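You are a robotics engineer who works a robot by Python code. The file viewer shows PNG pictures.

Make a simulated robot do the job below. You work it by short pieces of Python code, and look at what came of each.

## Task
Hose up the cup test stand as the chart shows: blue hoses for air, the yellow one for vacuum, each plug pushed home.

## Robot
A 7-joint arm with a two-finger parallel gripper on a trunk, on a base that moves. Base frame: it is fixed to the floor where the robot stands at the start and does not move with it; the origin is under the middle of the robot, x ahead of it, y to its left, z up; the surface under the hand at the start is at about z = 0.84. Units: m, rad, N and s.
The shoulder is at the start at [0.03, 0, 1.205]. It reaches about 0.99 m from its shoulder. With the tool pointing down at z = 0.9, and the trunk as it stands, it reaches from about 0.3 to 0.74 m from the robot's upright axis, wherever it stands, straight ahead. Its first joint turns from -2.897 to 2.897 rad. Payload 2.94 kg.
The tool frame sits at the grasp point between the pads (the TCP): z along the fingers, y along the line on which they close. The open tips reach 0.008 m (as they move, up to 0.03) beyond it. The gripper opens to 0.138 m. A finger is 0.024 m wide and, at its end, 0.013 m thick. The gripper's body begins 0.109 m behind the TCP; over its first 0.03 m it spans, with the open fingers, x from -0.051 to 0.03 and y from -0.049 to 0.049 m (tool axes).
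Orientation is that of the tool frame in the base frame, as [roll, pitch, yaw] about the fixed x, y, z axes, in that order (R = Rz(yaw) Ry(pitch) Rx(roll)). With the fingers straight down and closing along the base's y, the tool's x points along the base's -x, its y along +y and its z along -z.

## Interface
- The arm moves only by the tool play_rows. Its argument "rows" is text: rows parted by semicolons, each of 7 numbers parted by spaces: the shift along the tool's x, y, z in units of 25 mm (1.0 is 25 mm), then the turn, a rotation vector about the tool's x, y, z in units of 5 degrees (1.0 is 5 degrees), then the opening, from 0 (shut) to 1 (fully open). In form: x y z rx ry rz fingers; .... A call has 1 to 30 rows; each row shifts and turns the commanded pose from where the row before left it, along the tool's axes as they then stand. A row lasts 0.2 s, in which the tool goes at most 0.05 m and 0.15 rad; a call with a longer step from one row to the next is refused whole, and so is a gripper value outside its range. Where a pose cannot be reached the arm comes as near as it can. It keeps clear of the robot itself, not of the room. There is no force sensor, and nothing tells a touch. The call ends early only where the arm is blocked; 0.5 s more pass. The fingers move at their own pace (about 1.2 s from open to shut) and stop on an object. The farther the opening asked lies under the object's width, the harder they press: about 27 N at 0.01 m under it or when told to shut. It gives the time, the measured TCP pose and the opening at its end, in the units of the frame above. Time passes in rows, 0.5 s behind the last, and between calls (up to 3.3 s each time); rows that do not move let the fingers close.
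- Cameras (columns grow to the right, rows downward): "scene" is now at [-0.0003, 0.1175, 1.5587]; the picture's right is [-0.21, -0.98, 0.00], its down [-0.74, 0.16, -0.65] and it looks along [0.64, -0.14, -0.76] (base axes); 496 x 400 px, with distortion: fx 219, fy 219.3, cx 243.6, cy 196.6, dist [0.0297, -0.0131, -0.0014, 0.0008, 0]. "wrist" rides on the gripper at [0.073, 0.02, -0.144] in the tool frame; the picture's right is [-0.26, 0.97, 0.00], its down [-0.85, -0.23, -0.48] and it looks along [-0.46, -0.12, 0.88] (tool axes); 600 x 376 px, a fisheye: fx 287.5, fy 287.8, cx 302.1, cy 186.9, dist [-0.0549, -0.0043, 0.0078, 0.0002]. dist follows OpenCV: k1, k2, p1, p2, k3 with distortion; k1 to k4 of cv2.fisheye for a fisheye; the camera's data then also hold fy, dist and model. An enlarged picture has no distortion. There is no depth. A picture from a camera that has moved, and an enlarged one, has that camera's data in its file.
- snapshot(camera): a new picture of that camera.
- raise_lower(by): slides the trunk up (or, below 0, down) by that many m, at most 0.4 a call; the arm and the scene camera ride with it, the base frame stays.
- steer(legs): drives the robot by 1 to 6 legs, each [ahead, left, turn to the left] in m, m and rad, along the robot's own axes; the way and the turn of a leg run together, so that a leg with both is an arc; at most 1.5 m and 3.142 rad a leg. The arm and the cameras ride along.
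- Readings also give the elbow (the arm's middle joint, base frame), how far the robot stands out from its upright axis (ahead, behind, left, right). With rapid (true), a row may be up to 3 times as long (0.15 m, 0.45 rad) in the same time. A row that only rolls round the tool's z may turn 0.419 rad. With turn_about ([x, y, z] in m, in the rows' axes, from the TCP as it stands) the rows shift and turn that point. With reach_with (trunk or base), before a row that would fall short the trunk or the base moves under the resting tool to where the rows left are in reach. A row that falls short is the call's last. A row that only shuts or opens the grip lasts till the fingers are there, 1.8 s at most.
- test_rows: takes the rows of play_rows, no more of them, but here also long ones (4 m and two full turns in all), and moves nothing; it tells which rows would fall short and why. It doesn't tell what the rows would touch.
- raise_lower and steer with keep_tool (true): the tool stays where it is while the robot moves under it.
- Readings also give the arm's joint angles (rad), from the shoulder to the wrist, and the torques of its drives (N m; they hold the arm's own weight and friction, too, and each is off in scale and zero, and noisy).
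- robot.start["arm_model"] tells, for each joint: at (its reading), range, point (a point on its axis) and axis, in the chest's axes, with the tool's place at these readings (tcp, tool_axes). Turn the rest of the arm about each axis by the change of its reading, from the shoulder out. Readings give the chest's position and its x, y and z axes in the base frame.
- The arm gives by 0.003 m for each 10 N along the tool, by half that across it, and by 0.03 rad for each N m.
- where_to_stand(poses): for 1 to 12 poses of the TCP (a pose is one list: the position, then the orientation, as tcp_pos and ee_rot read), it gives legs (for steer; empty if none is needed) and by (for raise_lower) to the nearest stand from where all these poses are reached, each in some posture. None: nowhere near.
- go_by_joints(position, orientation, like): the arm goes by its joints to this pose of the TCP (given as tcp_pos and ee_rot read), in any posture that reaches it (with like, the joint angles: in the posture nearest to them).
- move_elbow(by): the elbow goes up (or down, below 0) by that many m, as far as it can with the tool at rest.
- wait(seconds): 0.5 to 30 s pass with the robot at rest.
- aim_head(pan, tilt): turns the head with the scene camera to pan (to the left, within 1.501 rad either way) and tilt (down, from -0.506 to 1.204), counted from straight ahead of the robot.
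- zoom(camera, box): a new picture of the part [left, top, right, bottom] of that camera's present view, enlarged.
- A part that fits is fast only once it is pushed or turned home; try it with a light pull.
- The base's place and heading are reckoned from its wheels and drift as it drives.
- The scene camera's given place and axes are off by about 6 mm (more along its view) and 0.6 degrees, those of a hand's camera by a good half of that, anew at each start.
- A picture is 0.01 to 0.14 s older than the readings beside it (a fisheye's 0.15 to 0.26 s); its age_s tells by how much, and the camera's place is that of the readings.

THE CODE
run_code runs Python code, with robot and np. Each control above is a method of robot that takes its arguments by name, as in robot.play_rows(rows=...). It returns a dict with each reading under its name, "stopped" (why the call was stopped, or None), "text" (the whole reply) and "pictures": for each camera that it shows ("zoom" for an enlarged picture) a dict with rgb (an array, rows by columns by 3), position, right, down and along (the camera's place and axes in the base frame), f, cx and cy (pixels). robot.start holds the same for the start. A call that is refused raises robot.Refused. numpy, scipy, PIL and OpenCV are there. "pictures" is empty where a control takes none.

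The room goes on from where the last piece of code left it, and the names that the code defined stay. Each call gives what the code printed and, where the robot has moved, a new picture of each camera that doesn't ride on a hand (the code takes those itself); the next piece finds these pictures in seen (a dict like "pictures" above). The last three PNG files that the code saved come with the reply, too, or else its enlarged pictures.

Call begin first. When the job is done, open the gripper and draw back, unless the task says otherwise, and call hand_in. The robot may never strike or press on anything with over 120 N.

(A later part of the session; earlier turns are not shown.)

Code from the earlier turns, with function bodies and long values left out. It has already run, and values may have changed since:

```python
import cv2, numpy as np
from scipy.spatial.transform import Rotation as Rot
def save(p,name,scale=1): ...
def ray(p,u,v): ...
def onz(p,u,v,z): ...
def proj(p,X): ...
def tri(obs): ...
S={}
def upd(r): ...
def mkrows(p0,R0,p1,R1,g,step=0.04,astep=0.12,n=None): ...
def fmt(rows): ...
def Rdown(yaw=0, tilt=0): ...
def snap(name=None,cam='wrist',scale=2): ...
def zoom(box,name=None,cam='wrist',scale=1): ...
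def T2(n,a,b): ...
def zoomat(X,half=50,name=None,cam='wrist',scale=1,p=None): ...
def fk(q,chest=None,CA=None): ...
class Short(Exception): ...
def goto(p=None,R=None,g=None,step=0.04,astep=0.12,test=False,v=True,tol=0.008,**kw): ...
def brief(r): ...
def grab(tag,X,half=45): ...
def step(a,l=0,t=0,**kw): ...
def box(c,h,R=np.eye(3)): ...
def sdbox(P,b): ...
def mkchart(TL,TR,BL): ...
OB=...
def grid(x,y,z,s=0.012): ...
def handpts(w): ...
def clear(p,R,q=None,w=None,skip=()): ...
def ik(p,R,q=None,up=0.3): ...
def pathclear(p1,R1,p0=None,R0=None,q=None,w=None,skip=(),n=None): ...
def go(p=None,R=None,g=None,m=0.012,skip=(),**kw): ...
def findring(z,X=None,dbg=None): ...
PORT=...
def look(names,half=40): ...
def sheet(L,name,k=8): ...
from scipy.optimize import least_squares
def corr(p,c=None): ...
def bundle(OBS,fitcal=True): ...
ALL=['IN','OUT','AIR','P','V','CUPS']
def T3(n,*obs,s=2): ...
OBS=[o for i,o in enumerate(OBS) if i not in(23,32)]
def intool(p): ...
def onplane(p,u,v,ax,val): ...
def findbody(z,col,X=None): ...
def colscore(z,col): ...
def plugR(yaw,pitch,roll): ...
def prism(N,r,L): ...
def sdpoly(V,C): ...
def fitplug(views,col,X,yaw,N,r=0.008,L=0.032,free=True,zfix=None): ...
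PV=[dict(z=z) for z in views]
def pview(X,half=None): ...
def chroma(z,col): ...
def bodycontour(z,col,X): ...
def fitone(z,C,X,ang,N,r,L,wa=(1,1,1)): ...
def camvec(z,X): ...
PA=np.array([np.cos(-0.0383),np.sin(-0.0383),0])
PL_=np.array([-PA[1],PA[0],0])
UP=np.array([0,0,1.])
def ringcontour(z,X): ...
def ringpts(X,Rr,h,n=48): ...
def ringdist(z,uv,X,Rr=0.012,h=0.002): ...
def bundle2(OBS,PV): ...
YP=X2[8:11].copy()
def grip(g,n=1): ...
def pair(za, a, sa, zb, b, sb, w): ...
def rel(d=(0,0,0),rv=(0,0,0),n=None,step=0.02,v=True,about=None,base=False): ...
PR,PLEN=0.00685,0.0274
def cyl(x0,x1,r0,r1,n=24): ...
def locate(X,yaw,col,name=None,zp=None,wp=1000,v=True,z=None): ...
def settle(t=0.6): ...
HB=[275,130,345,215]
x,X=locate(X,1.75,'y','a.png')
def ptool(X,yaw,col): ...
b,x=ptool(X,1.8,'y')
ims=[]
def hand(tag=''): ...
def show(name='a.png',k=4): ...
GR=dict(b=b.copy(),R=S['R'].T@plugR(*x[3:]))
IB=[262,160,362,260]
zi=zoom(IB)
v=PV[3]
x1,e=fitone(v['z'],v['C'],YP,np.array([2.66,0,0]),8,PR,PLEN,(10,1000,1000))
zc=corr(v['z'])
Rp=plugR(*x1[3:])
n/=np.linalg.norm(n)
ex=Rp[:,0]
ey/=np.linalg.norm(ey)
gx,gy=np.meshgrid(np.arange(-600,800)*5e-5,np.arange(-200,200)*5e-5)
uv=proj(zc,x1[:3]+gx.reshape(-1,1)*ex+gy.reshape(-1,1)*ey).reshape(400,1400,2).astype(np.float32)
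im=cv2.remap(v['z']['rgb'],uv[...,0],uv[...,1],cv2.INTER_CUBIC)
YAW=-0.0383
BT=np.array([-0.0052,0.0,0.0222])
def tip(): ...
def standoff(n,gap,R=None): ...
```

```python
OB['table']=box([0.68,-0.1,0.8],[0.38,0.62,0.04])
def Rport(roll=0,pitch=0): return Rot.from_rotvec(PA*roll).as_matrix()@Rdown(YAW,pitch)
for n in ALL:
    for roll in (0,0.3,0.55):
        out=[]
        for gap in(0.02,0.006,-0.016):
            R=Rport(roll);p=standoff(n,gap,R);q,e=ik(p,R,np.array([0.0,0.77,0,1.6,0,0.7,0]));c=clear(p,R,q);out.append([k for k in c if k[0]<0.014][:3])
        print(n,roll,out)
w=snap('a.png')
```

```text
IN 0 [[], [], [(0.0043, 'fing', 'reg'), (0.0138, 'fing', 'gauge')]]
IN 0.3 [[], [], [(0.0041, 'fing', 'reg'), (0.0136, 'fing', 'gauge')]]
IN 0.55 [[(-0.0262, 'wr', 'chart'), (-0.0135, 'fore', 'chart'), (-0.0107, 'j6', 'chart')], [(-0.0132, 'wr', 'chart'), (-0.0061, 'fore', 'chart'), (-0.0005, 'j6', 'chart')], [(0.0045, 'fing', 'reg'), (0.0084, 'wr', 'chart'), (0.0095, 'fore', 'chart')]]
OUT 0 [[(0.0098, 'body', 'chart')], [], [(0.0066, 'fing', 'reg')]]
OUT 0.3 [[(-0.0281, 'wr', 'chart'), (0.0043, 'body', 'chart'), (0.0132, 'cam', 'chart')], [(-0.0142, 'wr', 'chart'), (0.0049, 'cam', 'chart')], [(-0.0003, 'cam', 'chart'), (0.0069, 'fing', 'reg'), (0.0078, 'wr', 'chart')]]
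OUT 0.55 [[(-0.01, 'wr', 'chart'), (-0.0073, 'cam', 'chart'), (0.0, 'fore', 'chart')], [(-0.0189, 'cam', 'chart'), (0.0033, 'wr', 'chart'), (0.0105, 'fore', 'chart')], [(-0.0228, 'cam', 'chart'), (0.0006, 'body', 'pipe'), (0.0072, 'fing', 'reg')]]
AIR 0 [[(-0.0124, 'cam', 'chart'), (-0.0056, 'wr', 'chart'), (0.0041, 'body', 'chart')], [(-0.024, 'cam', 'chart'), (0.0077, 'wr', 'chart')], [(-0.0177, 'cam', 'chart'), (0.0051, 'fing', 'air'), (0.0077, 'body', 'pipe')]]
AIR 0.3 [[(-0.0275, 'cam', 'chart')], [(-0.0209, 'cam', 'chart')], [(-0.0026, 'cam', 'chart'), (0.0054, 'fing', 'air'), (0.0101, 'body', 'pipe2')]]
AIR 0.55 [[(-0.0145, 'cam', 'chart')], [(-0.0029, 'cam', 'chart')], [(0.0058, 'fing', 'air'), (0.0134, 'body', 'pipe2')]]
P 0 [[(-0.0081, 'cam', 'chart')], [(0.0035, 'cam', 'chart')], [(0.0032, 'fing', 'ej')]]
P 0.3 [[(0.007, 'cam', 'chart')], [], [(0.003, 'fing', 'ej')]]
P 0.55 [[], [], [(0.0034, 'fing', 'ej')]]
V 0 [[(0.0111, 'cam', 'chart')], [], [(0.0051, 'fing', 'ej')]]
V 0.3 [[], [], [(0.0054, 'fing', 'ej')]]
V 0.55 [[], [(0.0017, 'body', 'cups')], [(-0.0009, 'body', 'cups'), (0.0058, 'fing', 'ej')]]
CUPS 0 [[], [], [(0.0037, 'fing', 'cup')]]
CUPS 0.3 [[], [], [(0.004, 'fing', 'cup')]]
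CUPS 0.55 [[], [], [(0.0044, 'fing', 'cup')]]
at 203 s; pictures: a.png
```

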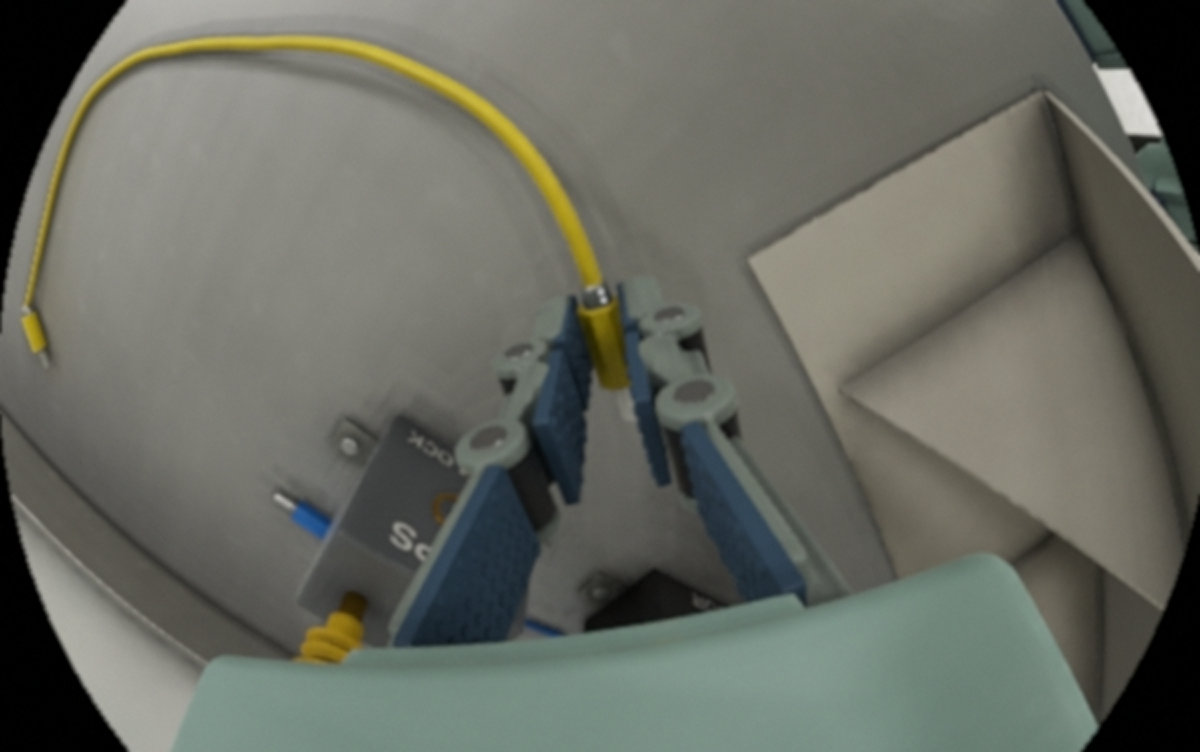

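```python
go([0.635,-0.17,0.92],Rdown(0.45),step=0.02,astep=0.08)
Rv=Rport(0.15)
go(standoff('V',0.018,Rv),Rv,step=0.02,astep=0.08);settle()
def overlay(z,n,X=None,name=None,scale=2):
    X=PORT[n] if X is None else X
    im=cv2.resize(z['rgb'],None,fx=scale,fy=scale,interpolation=cv2.INTER_CUBIC);zc=corr(z);zt=intool(z)
    def dots(uv,c):
        for u,v in uv: cv2.circle(im,(int(round((u+.5)*scale-.5)),int(round((v+.5)*scale-.5))),1,c,-1)
    dots(proj(zc,ringpts(X,0.0113,0.002)[48:]),(255,0,0));dots(proj(zc,ringpts(X,0.0038,0.0)[48:]),(255,0,0))
    Rp=np.diag([-1.,1,-1])
    dots(proj(zt,prism(8,PR,PLEN)@Rp+BT),(255,0,255));dots(proj(zt,cyl(0.0278,0.0298,0.00295,0.001)@Rp+BT),(0,255,0))
    if name: save(im,name)
    return im
w=snap('a.png');z=zoom(IB);overlay(z,'V',name='b.png');
```

```text
t 204.5 p [ 0.6331 -0.1712  0.9204] rot [ 3.141  0.002 -2.693] w 0.014 elb [0.4186, -0.0225, 1.4279] q [0.349, 0.826, -0.192, 1.59, 0.211, 0.745, -1.08] 
t 206.3 p [ 0.6461 -0.0811  0.906 ] rot [ 2.991 -0.005  3.102] w 0.014 elb [0.4282, 0.0061, 1.4233] q [0.25, 0.838, -0.197, 1.628, 0.41, 0.787, -0.649]
at 207 s; pictures: scene, a.png, b.png
```

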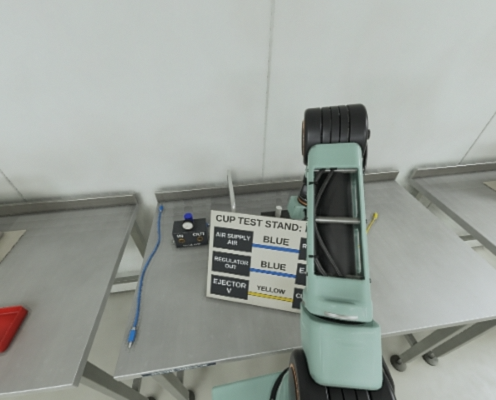

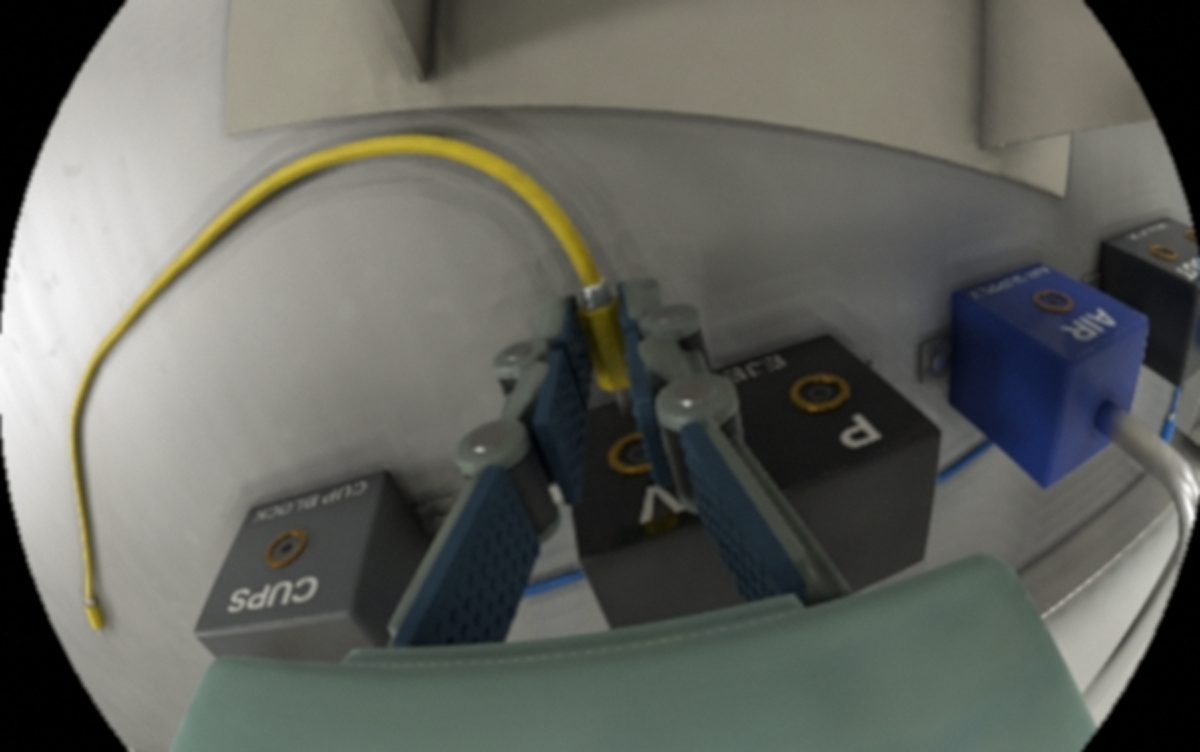

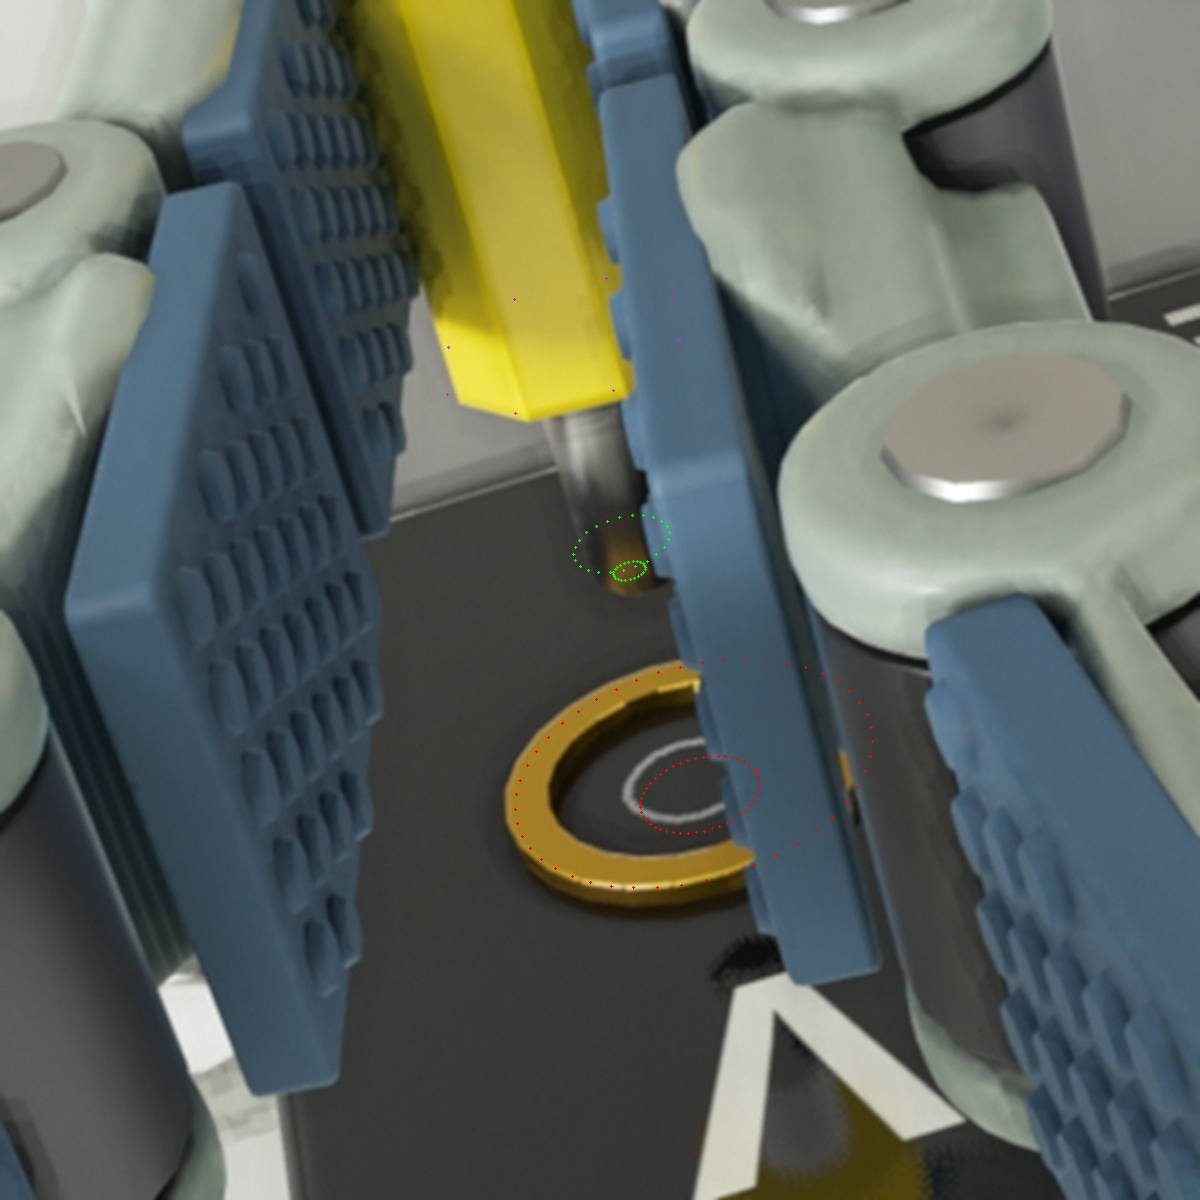

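```python
GAP=np.array([(425,300),(415,380),(395,540),(390,720),(370,960),(345,1090),(300,1190),(1030,1190),(1000,1020),(790,995),(742,900),(715,790),(690,690),(665,620),(630,615),(575,590),(535,435),(450,412)])/2
def circ(X,r,h,n=64):
    a=np.linspace(0,2*np.pi,n,endpoint=False);return X+(np.outer(np.cos(a),PL_)+np.outer(np.sin(a),UP))*r-PA*h
def ringfeat(z,X,mask=None):
    zc=corr(z);im=z['rgb'].astype(np.float32);H,W=im.shape[:2]
    ok=np.ones((H,W),np.uint8) if mask is None else cv2.fillPoly(np.zeros((H,W),np.uint8),[mask.astype(np.int32)],1)
    sc=im[...,0]-im[...,2];k=np.ones((9,9),np.uint8);hi=cv2.dilate(sc,k);lo=cv2.erode(sc,k)
    near=cv2.fillPoly(np.zeros((H,W),np.uint8),[cv2.convexHull(proj(zc,np.vstack([circ(X,0.016,0.005),circ(X,0.016,-0.003)])).astype(np.int32))],1)
    nrm=np.where(hi-lo>25,(sc-lo)/(hi-lo+1e-6),(sc>20)*1.)*(hi>22)*near
    big=cv2.resize(nrm.astype(np.float32),None,fx=3,fy=3)
    Cs=[c[:,0] for c in cv2.findContours((big>0.5).astype(np.uint8),cv2.RETR_LIST,cv2.CHAIN_APPROX_NONE)[0] if len(c)>300]
    C=((np.vstack(Cs)+0.5)/3-0.5)[::6];oke=cv2.erode(ok,np.ones((7,7),np.uint8))
    C=C[oke[np.clip(C[:,1].round().astype(int),0,H-1),np.clip(C[:,0].round().astype(int),0,W-1)]>0]
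    return C,ok
def ringres(zc,C,X,G):
    Ro,Ri,h=G[:3]
    do=sdpoly(proj(zc,np.vstack([circ(X,Ro,h),circ(X,Ro,0.0003)])),C)
    di=np.maximum(sdpoly(proj(zc,circ(X,Ri,h)),C),sdpoly(proj(zc,circ(X,Ri,0.0003)),C))
    return np.where(np.abs(do)<np.abs(di),do,di)
def lightpts(z,X,ok):
    zc=corr(z);g=z['rgb'][...,:2].mean(2);H,W=g.shape
    m=cv2.fillPoly(np.zeros((H,W),np.uint8),[cv2.convexHull(proj(zc,circ(X,0.0056,0)).astype(np.int32))],1)*ok
    v=g[m>0]
    if len(v)<50: return np.zeros((0,2))
    lo,hi=np.percentile(v,50),np.percentile(v,99)
    return np.argwhere((m>0)&(g>(lo+hi)/2))[:,::-1].astype(float) if hi-lo>20 else np.zeros((0,2))
# ring geometry from the full views
good=[o for o in OBS if o['e']<0.65 and 0.9<o['d']/np.linalg.norm(PORT[o['n']]-corr(o['z'])['position'])<1.2]
Gs=[]
for o in good:
    zc=corr(o['z']);oo,d=ray(zc,*o['uv']);X=oo+d*((PORT[o['n']]-oo)@d)
    C,ok=ringfeat(o['z'],X);Lp=lightpts(o['z'],X,ok)
    s=least_squares(lambda g:np.r_[ringres(zc,C,X,g),sdpoly(proj(zc,circ(X,g[3],0)),Lp)],[0.0113,0.0085,0.0018,0.004],x_scale=1e-3,loss='soft_l1',f_scale=0.5);Gs.append(s.x)
Gs=np.array(Gs);G=np.median(Gs,0);print(G*1000,Gs.std(0)*1000)
def fitport(z,X0,mask=None,wd=0):
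    zc=corr(z);C,ok=ringfeat(z,X0,mask);oo=zc['position'];D0=np.linalg.norm(X0-oo)
    best=None
    for off in([0,0,0],PL_*0.002,-PL_*0.002,UP*0.003,-UP*0.003):
        s=least_squares(lambda X:np.r_[ringres(zc,C,X,G),(np.linalg.norm(X-oo)-D0)*5000],X0+off,x_scale=1e-3,loss='soft_l1',f_scale=1)
        if best is None or s.cost<best.cost: best=s
    Lp=lightpts(z,best.x,ok)
    s=least_squares(lambda X:np.r_[ringres(zc,C,X,G),0.5*sdpoly(proj(zc,circ(X,G[3],0)),Lp),(np.linalg.norm(X-oo)-D0)*wd],best.x,x_scale=1e-3,loss='soft_l1',f_scale=0.5)
    return s.x,np.median(np.abs(s.fun[:len(C)])),len(C),len(Lp)
print('V',fitport(z,PORT['V'],GAP),PORT['V'])
for n in('P','CUPS','AIR'):
    zz=zoomat(PORT[n],40);print(n,fitport(zz,PORT[n]),PORT[n])
Rp=np.diag([-1.,1,-1]);PRI=prism(8,PR,PLEN)@Rp
print(proj(intool(z),PRI[:8]+BT)*2)
```

```text
[11.2227  8.9306  1.1669  3.8957] [0.2392 0.3355 0.5337 0.1173]
V (array([ 0.6936, -0.0781,  0.8889]), np.float64(1.989853367046237), 300, 375) [ 0.6966 -0.0778  0.8865]
P (array([ 0.6981, -0.0064,  0.8867]), np.float64(2.5671509855235684), 700, 657) [ 0.699  -0.0071  0.8865]
CUPS (array([ 0.6888, -0.232 ,  0.8869]), np.float64(0.6619129610829191), 285, 231) [ 0.689  -0.232   0.8865]
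AIR (array([0.7046, 0.1383, 0.8858]), np.float64(0.2928438625747276), 231, 130) [0.7036 0.1376 0.8865]
[[514.4443 412.8556]
 [446.5839 393.8627]
 [447.8538 346.4433]
 [513.3337 298.9627]
 [605.2957 277.0623]
 [673.9203 292.8959]
 [678.6326 339.3375]
 [612.3929 389.9774]]
at 207 s; pictures: 660_zoom.png, 662_zoom.png, 664_zoom.png
```

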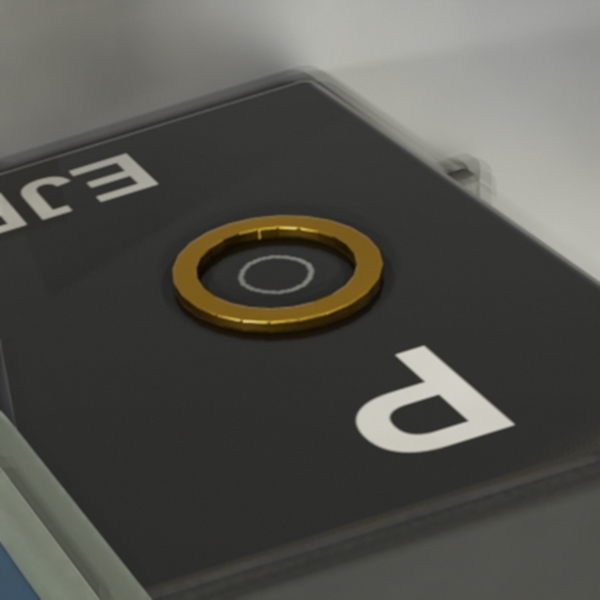

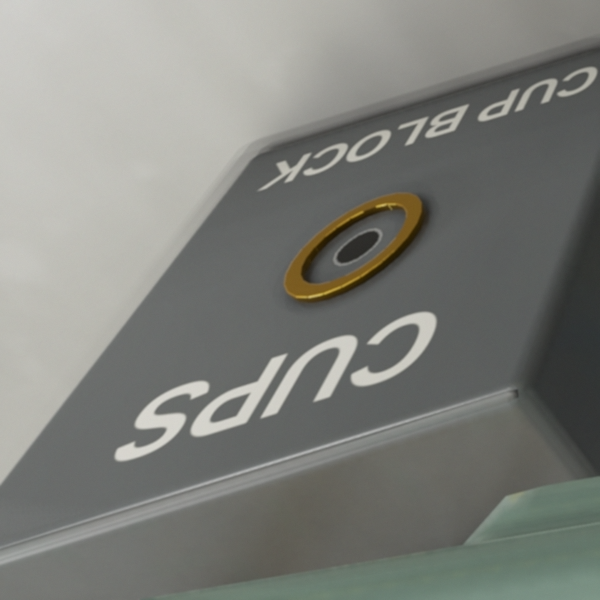

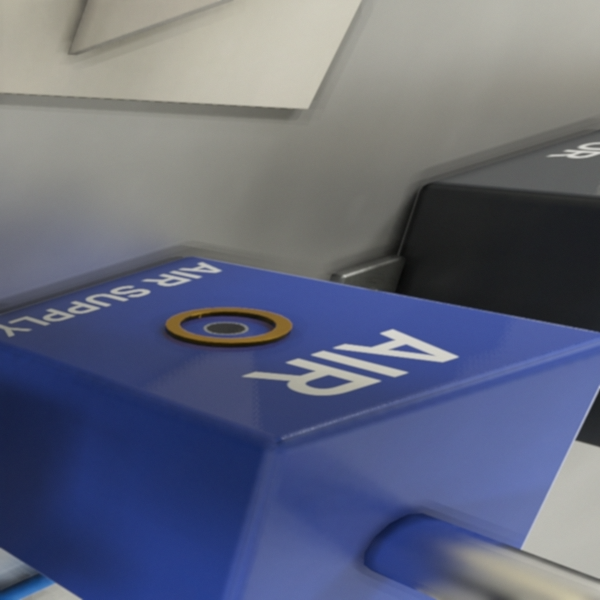

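```python
def fithole(z,X0,mask=None):
    zc=corr(z);oo=zc['position'];D0=np.linalg.norm(X0-oo)
    X1=fitport(z,X0,mask,wd=1e5)[0];C,ok=ringfeat(z,X0,mask);X=X1
    for it in range(2):
        Lp=lightpts(z,X,ok)
        if len(Lp)<40: return X1,-1
        s=least_squares(lambda X:np.r_[sdpoly(proj(zc,circ(X,G[3],0)),Lp),(np.linalg.norm(X-oo)-D0)*1e5],X,x_scale=1e-3,loss='soft_l1',f_scale=1.5);X=s.x
    return X,float(np.median(np.abs(s.fun)))
def fitBT(z,pts,zt=None):
    zt=BT[2] if zt is None else zt
    s=least_squares(lambda b:np.concatenate([proj(intool(z),PRI[i]+[b[0],b[1],zt])[0]*2+.5-uv for i,uv in pts.items()]),BT[:2],x_scale=1e-3)
    print('BT',s.x,np.round(s.fun,1));return np.r_[s.x,zt]
BT=fitBT(z,{0:(529,421),1:(460,402),7:(628,397)})
PF=np.stack([PA,PL_,UP])
def check(n,name='b.png'):
    z=zoom(IB);X,e=fithole(z,PORT[n],GAP);zc=corr(z)
    # hole in the tool frame, free of reading noise
    Mc=np.stack([zc['right'],zc['down'],zc['along']]);zt=intool(z);Xt=zt['position']+np.stack([zt['right'],zt['down'],zt['along']],1)@(Mc@(X-zc['position']))
    d=PF@S['R']@(Xt-tip());print(n,'hole',X,'e %.2f'%e,'to go (along,left,up) mm',np.round(d*1000,1),'w',S['w'],'tq',S['r']['joint torques'])
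    S['im']=overlay(z,n,X,name);S['z']=z;return d
def mv(a=0,l=0,u=0,step=0.004,v=False):
    rel(PF.T@np.array([a,l,u]),base=True,step=step,v=v);settle()
d=check('V','a.png')
mv(d[0]-0.005,d[1],d[2]);d=check('V')
```

```text
BT [-0.0059  0.0006] [ 0.1 -0.4  1.  -0.5 -1.   0.8]
V hole [ 0.6958 -0.0781  0.8859] e 0.94 to go (along,left,up) mm [14.8 -0.7  0.4] w 0.014 tq [0.45, -18.66, -1.38, -4.57, 0.27, 0.25, -0.01]
V hole [ 0.6957 -0.0793  0.8859] e 0.90 to go (along,left,up) mm [ 4.9 -0.9  0.1] w 0.014 tq [0.44, -19.21, -1.48, -4.99, 0.29, 0.26, 0.02]
at 208 s; pictures: scene, a.png, b.png
```

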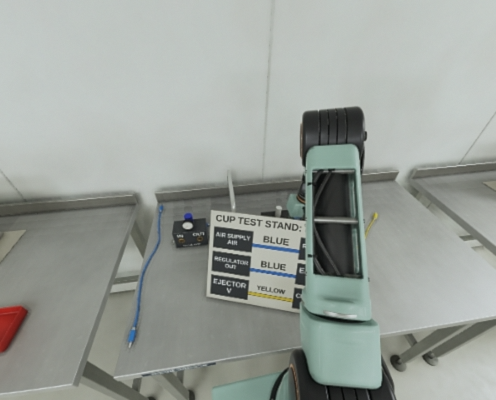

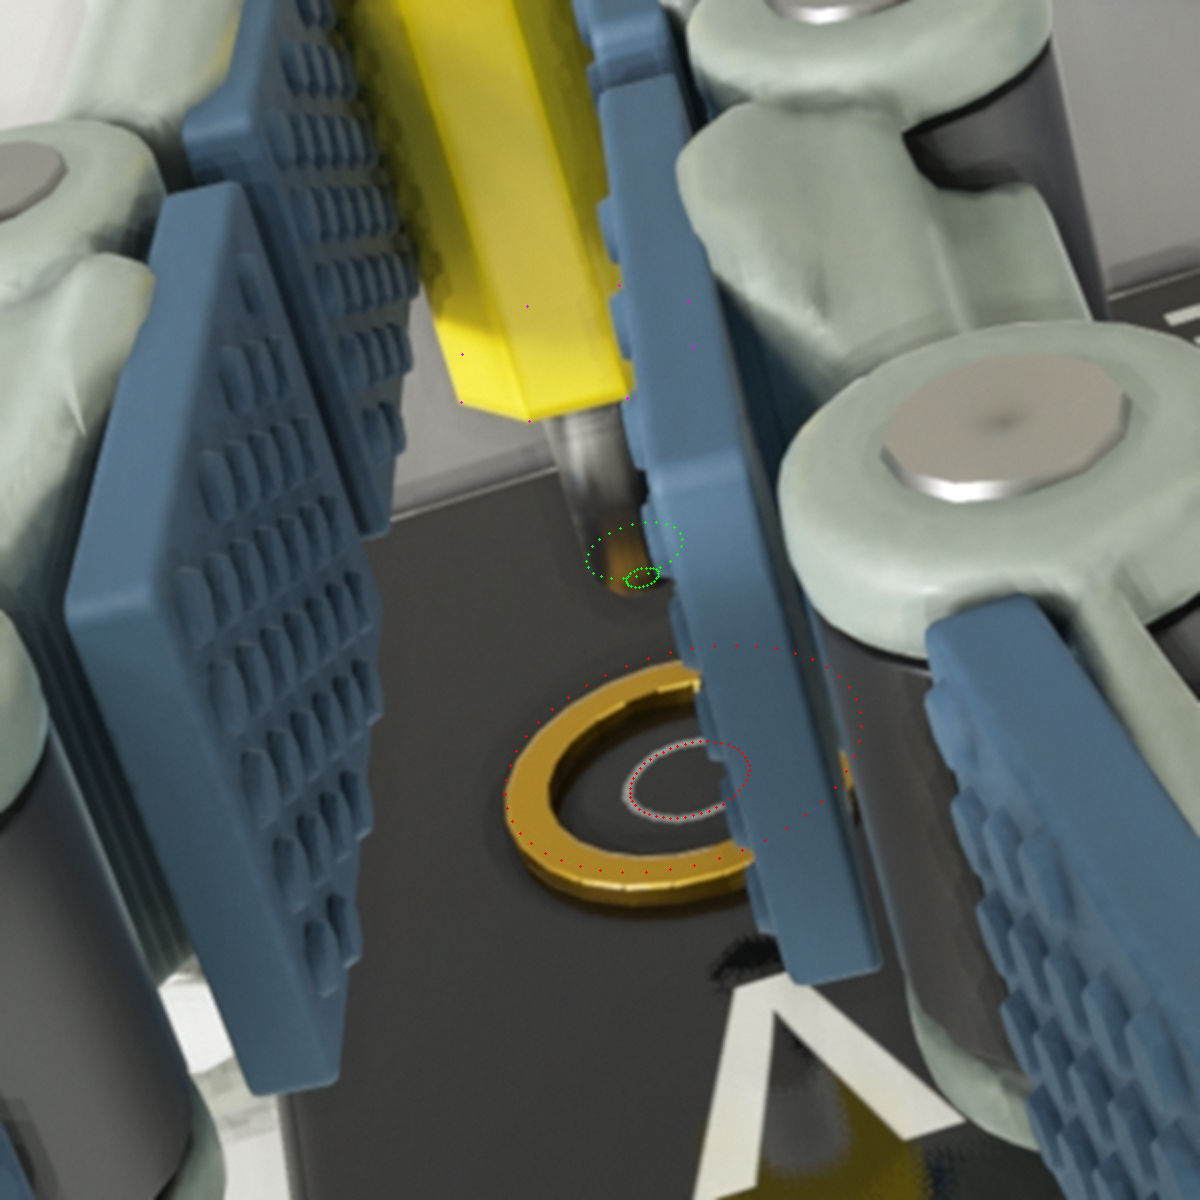

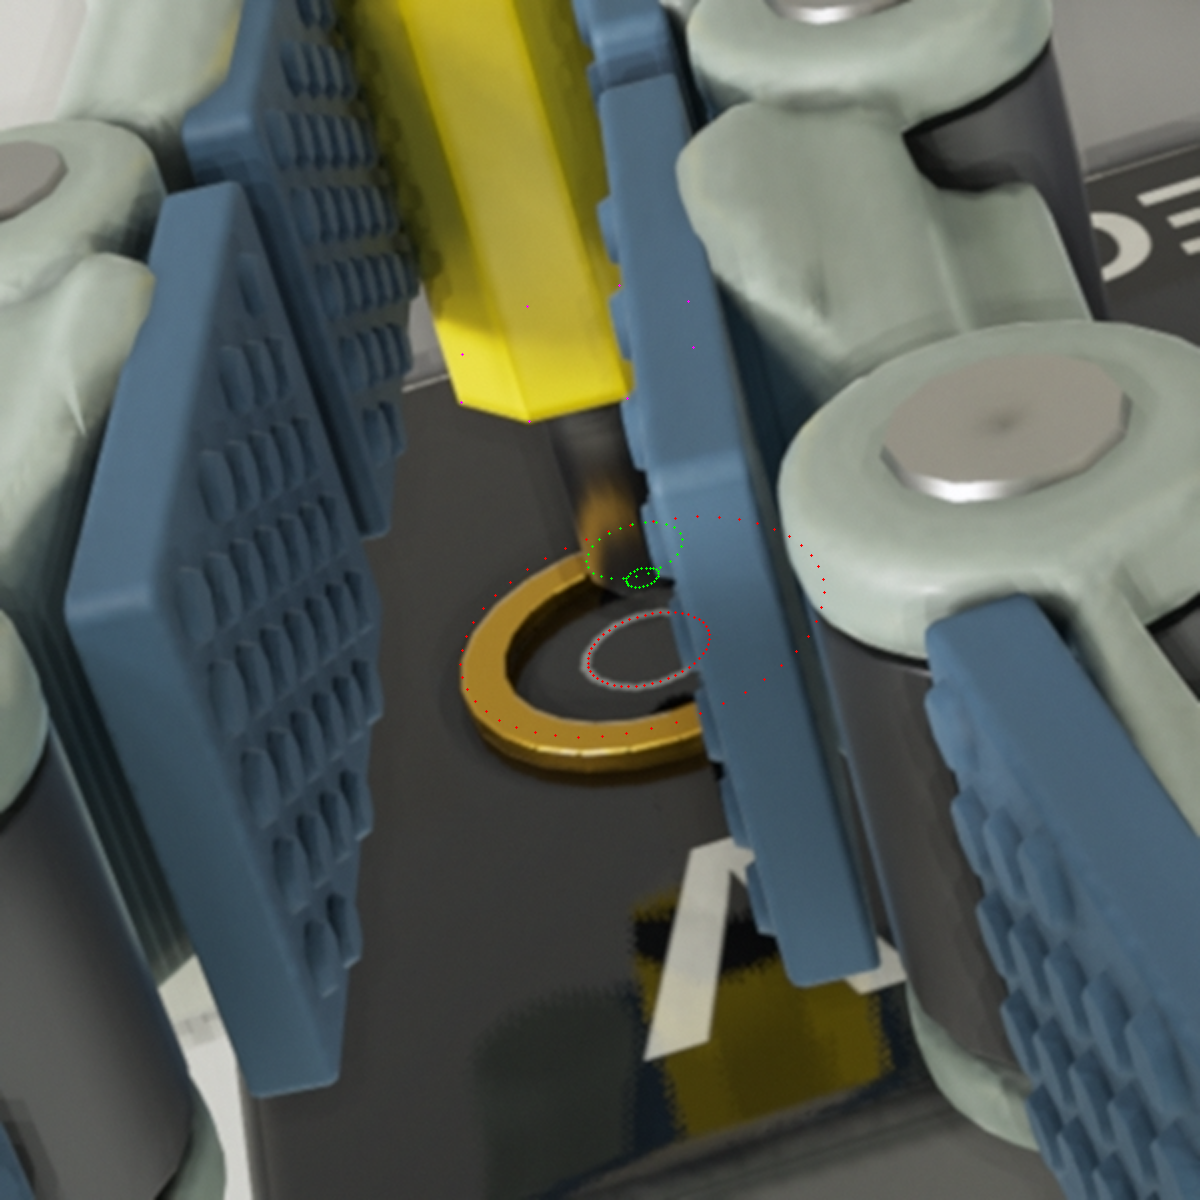

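```python
def crop(tag=''):
    im=S['im'][330:930,350:950].copy();im=cv2.resize(im,(450,450),interpolation=cv2.INTER_AREA);cv2.putText(im,tag,(5,20),0,0.6,(255,0,0),2);ims.append(im)
mv(0.002,d[1],d[2]);d=check('V',None);crop('1')
mv(0.002,0.7*d[1],0.7*d[2]);d=check('V',None);crop('2')
mv(0.002);d=check('V',None);crop('3')
mv(0.002);d=check('V',None);crop('4')
show('a.png',2)
```

```text
V hole [ 0.6962 -0.0785  0.8862] e 0.85 to go (along,left,up) mm [ 3.8  0.9 -0.7] w 0.014 tq [0.29, -18.98, -1.31, -4.68, 0.3, 0.29, -0.02]
V hole [ 0.6968 -0.0792  0.8866] e 0.79 to go (along,left,up) mm [ 1.8 -0.2  0.5] w 0.014 tq [0.24, -19.08, -1.37, -4.74, 0.3, 0.26, 0.0]
V hole [ 0.6966 -0.0784  0.8865] e 0.79 to go (along,left,up) mm [-1.5 -0.9  0.7] w 0.014 tq [0.19, -19.49, -1.6, -4.73, 0.3, 0.24, -0.04]
V hole [ 0.6959 -0.0782  0.886 ] e 0.71 to go (along,left,up) mm [-2.8 -0.4  0.8] w 0.014 tq [-0.54, -19.44, -0.82, -5.55, 0.56, 0.09, 0.01]
at 213 s; pictures: scene, a.png
```

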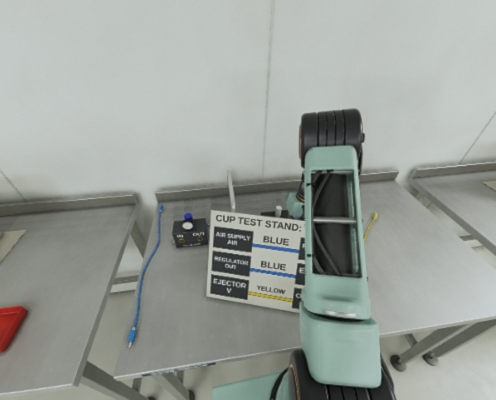

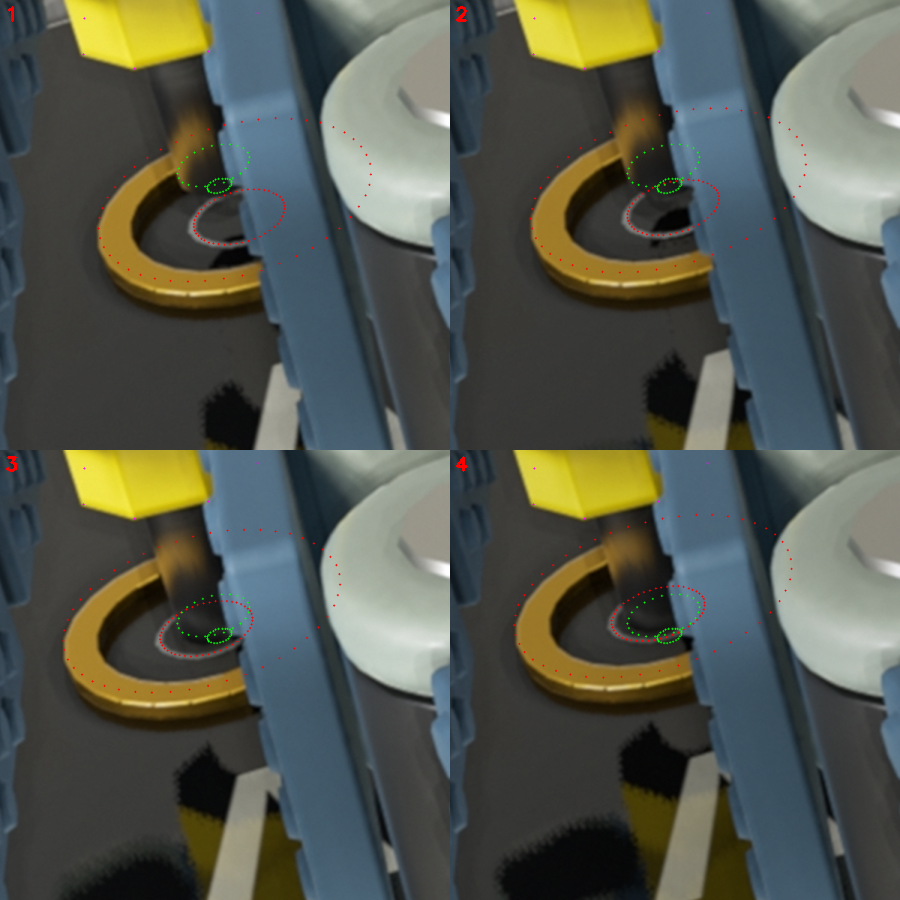

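```python
for i in range(4):
    mv(0.003);d=check('V',None);crop(str(i))
show('a.png',2)
```

```text
V hole [ 0.6975 -0.0783  0.887 ] e -1.00 to go (along,left,up) mm [-4.1 -0.4 -0.3] w 0.014 tq [-0.13, -19.6, -1.15, -6.04, 0.54, -0.28, 0.02]
V hole [ 0.6975 -0.0834  0.887 ] e 1.42 to go (along,left,up) mm [-4.4 -4.9  1.5] w 0.014 tq [-0.23, -19.59, -0.86, -6.67, 0.79, -0.91, 0.04]
V hole [ 0.6998 -0.077   0.8883] e -1.00 to go (along,left,up) mm [-6.1  0.5  2. ] w 0.014 tq [-0.61, -20.36, -0.74, -6.69, 0.82, -0.6, -0.01]
V hole [ 0.7016 -0.0926  0.8897] e -1.00 to go (along,left,up) mm [ -4.6 -13.8   3.1] w 0.014 tq [-1.12, -21.53, 0.03, -8.23, 1.36, -1.41, -0.04]
at 217 s; pictures: scene, a.png
```

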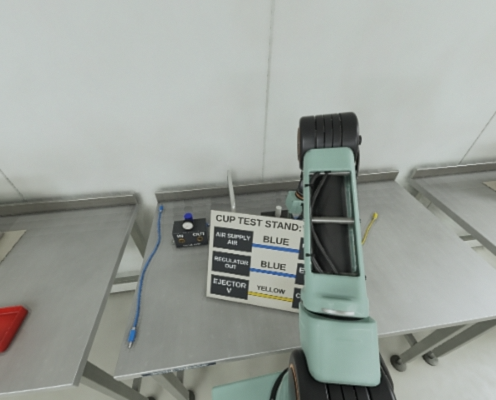

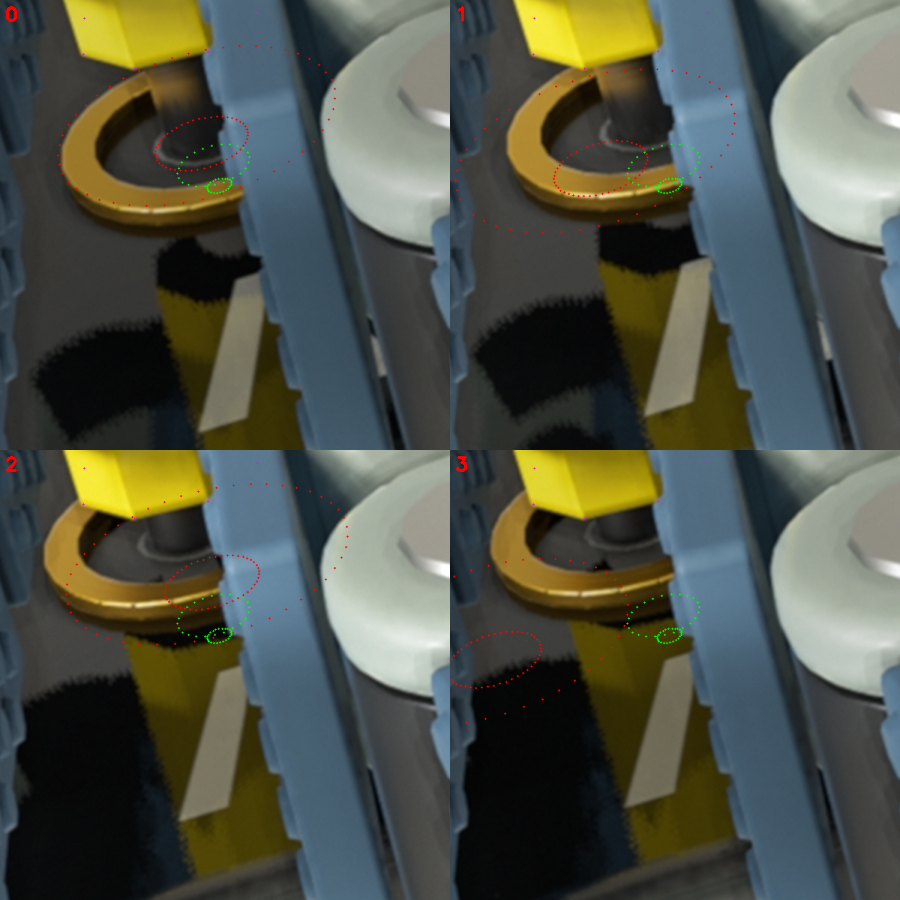

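```python
def peek(tag=''):
    z=zoom(IB);S['z']=z;im=cv2.resize(z['rgb'][60:360,150:450],(450,450),interpolation=cv2.INTER_CUBIC);cv2.putText(im,tag,(5,20),0,0.6,(255,0,0),2);ims.append(im)
    print(tag,'p',S['p'],'rot',S['r']['ee_rot'],'w',S['w'],'tq',S['r']['joint torques'])
grip(0.02);settle();peek('grip')
for i in range(3):
    mv(0.003);peek(str(i))
show('a.png',2)
```

```text
grip p [ 0.672  -0.0829  0.9075] rot [2.99, -0.012, 3.109] w 0.014 tq [-0.6, -21.85, -0.7, -8.85, 1.24, -1.71, 0.02]
0 p [ 0.6713 -0.081   0.9071] rot [2.99, -0.012, 3.109] w 0.014 tq [-1.51, -21.34, 0.08, -9.16, 1.63, -2.29, 0.0]
1 p [ 0.6772 -0.0818  0.9082] rot [2.99, -0.01, 3.109] w 0.014 tq [-1.0, -20.88, -0.25, -9.0, 1.42, -2.07, -0.03]
2 p [ 0.6773 -0.0815  0.9079] rot [2.987, -0.014, 3.108] w 0.014 tq [-1.62, -21.84, 0.23, -11.03, 1.92, -3.29, -0.02]
at 221 s; pictures: scene, a.png
```

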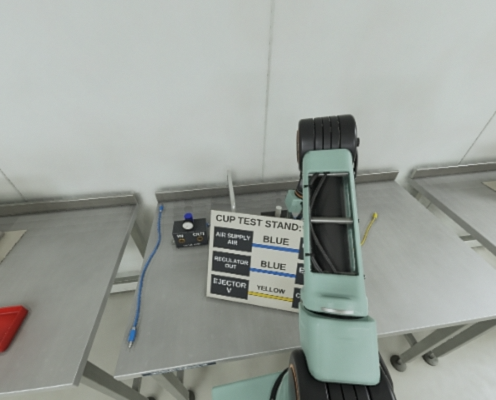

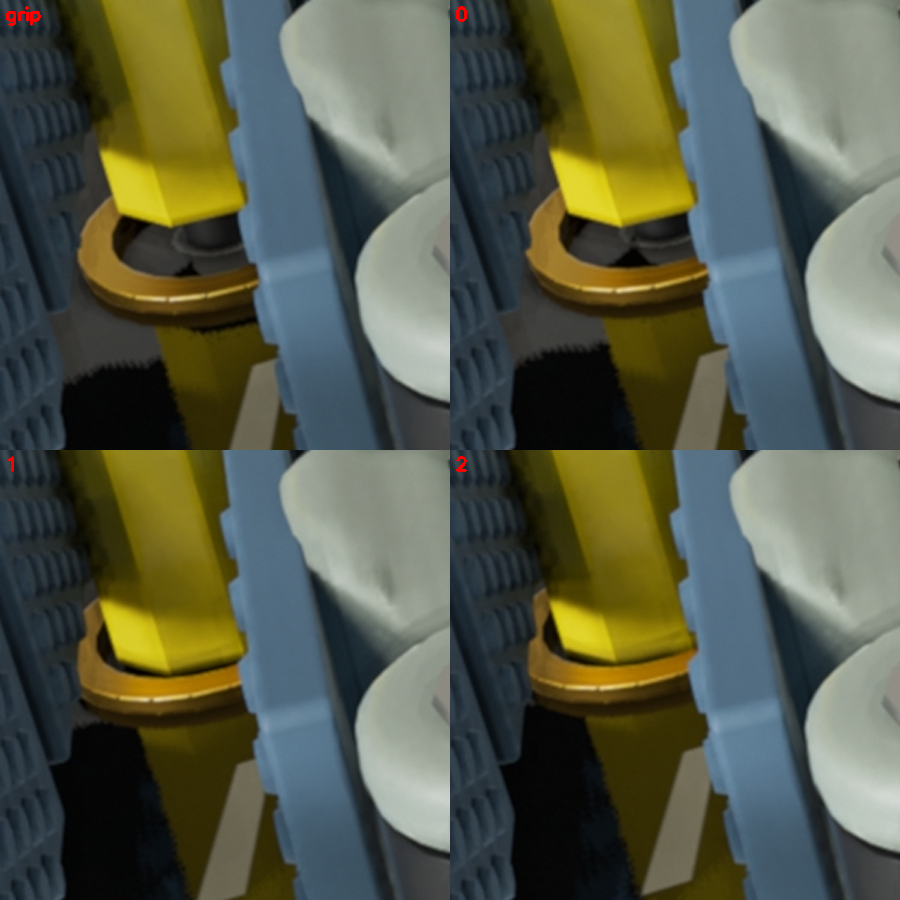

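```python
mv(-0.007);peek('relax')
mv(-0.003);peek('pull3')
mv(-0.002);peek('pull5')
mv(0.005);peek('back')
show('a.png',2)
```

```text
relax p [ 0.6771 -0.0814  0.9077] rot [2.991, -0.004, 3.107] w 0.014 tq [0.29, -20.14, -1.57, -5.74, 0.41, 0.04, -0.04]
pull3 p [ 0.6769 -0.0814  0.9074] rot [2.99, 0.003, 3.106] w 0.014 tq [1.47, -18.29, -2.7, -3.08, -0.43, 1.0, 0.0]
pull5 p [ 0.6768 -0.0814  0.9074] rot [2.99, 0.008, 3.107] w 0.014 tq [1.67, -17.56, -2.71, -2.26, -0.64, 1.53, -0.02]
back p [ 0.677  -0.0814  0.9076] rot [2.993, -0.001, 3.108] w 0.014 tq [0.39, -19.5, -1.78, -4.83, 0.24, 0.27, 0.01]
at 226 s; pictures: scene, a.png
```

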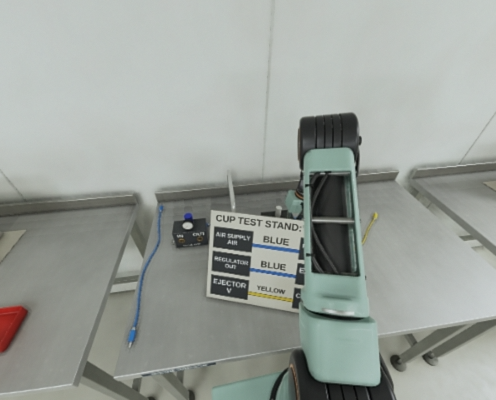

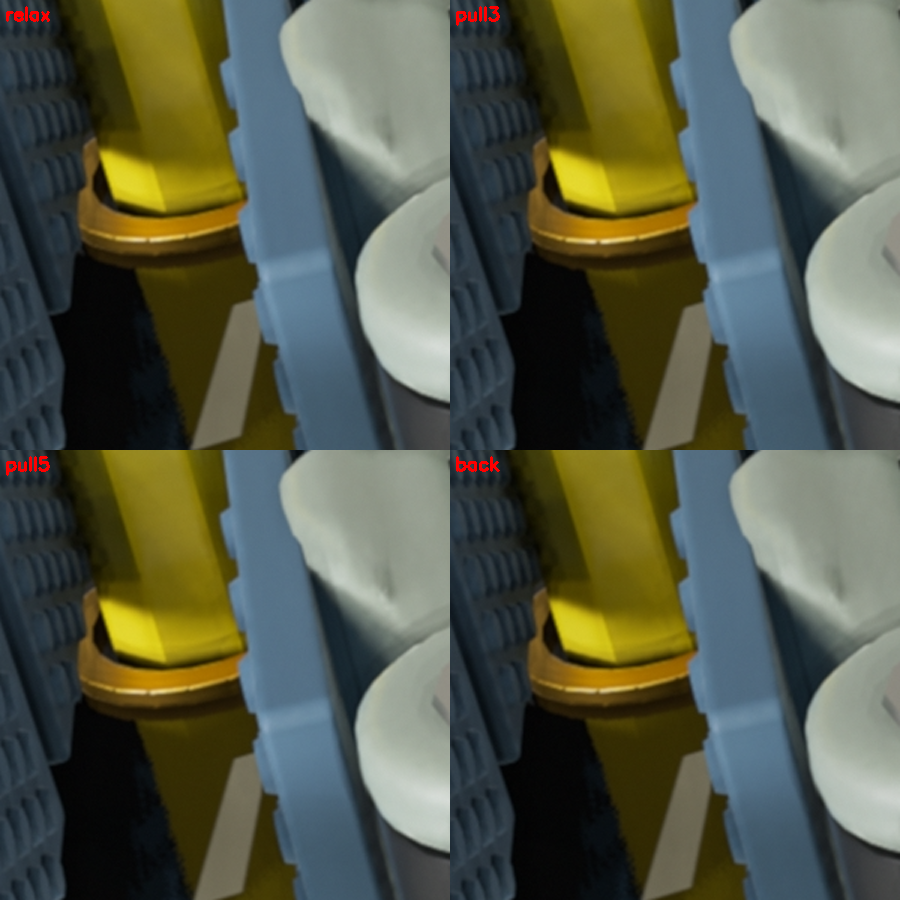

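```python
SEAT=dict(V=S['p'].copy())
grip(0.25);settle()
go(S['p']+[-0.004,-0.004,0.03],m=0.002,step=0.015)
z=zoomat(PORT['V']-PA*0.01,45,'a.png',scale=1.5)
go([0.665,-0.11,1.01],Rdown(0),m=0.008)
go([0.62,-0.33,1.06],Rdown(-0.4))
w=snap('b.png')
```

```text
t 228.2 p [ 0.6729 -0.0869  0.9383] rot [ 2.993 -0.001  3.108] w 0.035 elb [0.4283, 0.0061, 1.4226] q [0.244, 0.836, -0.208, 1.515, 0.382, 0.892, -0.604] 
t 229.2 p [ 0.6661 -0.1102  1.0075] rot [3.138 0.001 3.134] w 0.035 elb [0.4028, 0.0398, 1.4601] q [0.127, 0.705, -0.337, 1.546, 0.271, 0.939, -0.538] 
t 230.9 p [ 0.6192 -0.3299  1.0616] rot [ 3.14  -0.002  2.741] w 0.035 elb [0.4008, -0.0699, 1.4161] q [0.504, 0.855, -0.417, 1.115, 0.332, 1.236, -0.496]
at 231 s; pictures: scene, a.png, b.png
```

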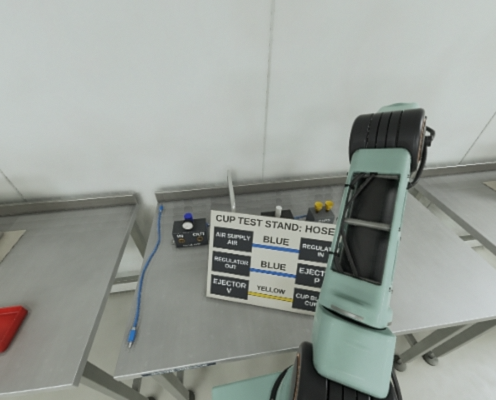

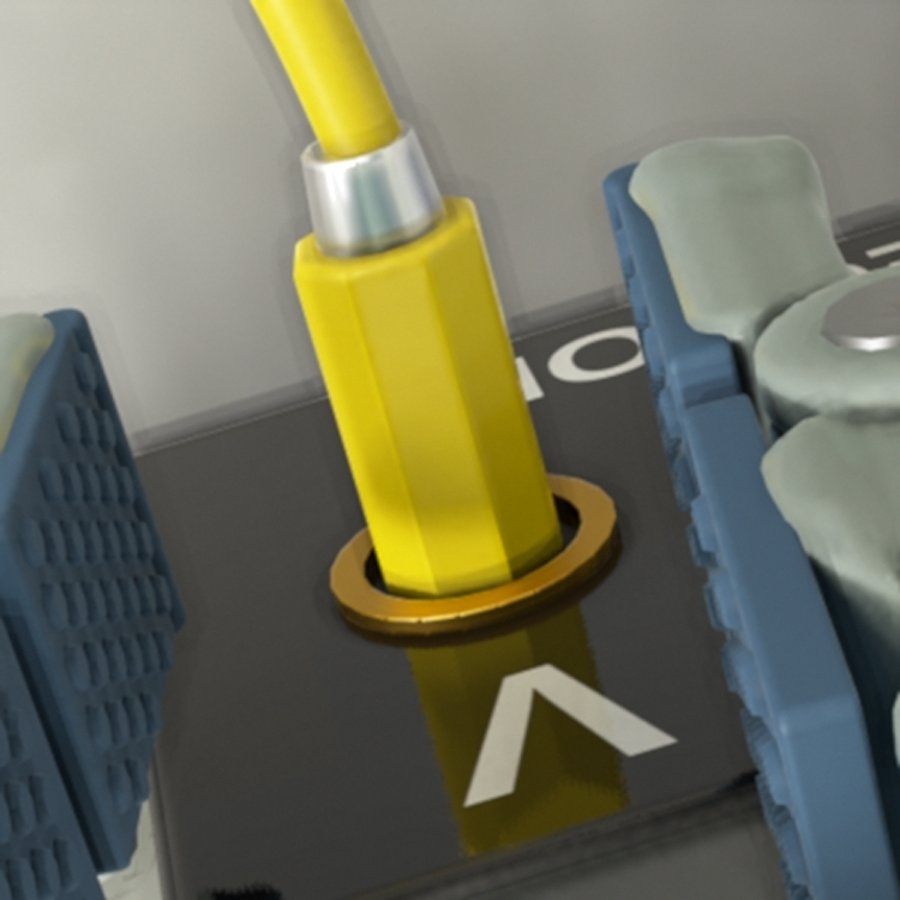

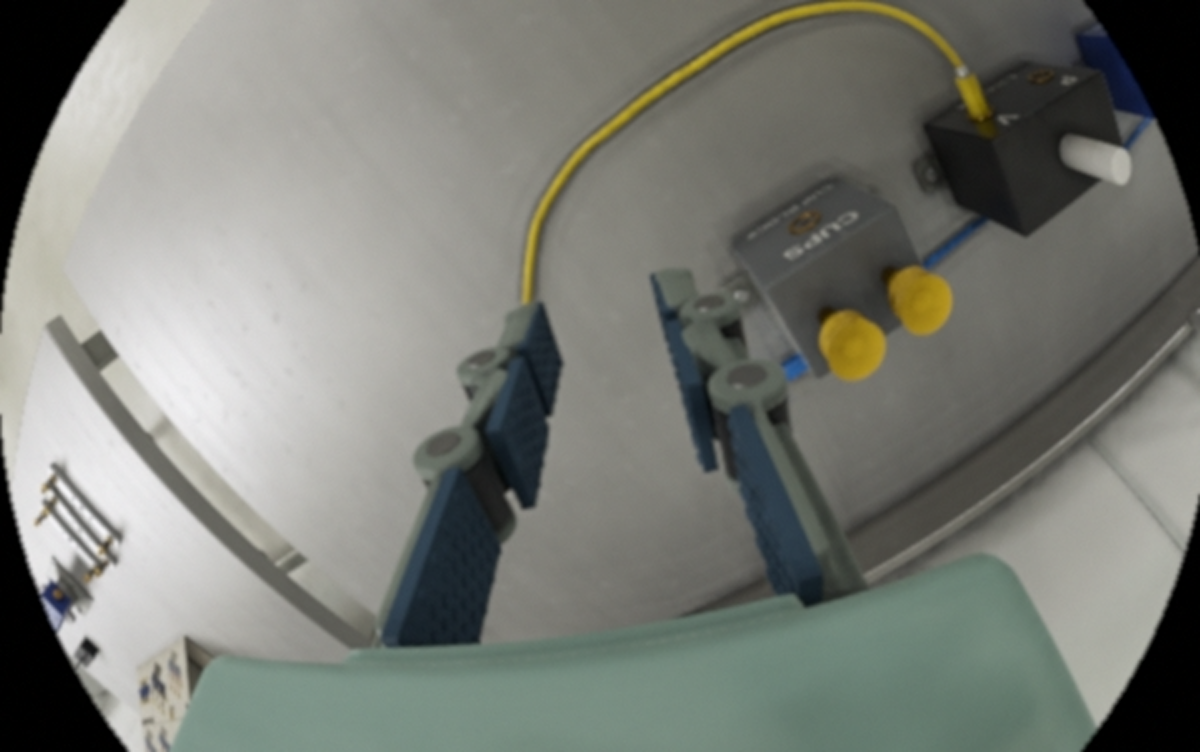

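```python
go([0.64,-0.20,1.10],Rdown(-0.2),g=0.6)
step(-0.004,-0.15);step(-0.004,-0.15)
brief(S['r'])
w=snap('a.png')
```

```text
t 232.3 p [ 0.639  -0.2001  1.0998] rot [-3.135  0.001  2.943] w 0.083 elb [0.3783, 0.0101, 1.479] q [0.246, 0.632, -0.424, 1.393, 0.26, 1.169, -0.494] 
dt 2.1 [0.1157, -0.0642, 0.006] None
dt 2.0 [0.1099, -0.2155, 0.008] None
t 237.4 p [ 0.6336 -0.4958  1.0996] rot [-3.137 -0.001  2.944] w 0.083 elb [0.3705, -0.2895, 1.4793] q [0.248, 0.634, -0.422, 1.393, 0.262, 1.169, -0.494]
at 237 s; pictures: scene, a.png
```

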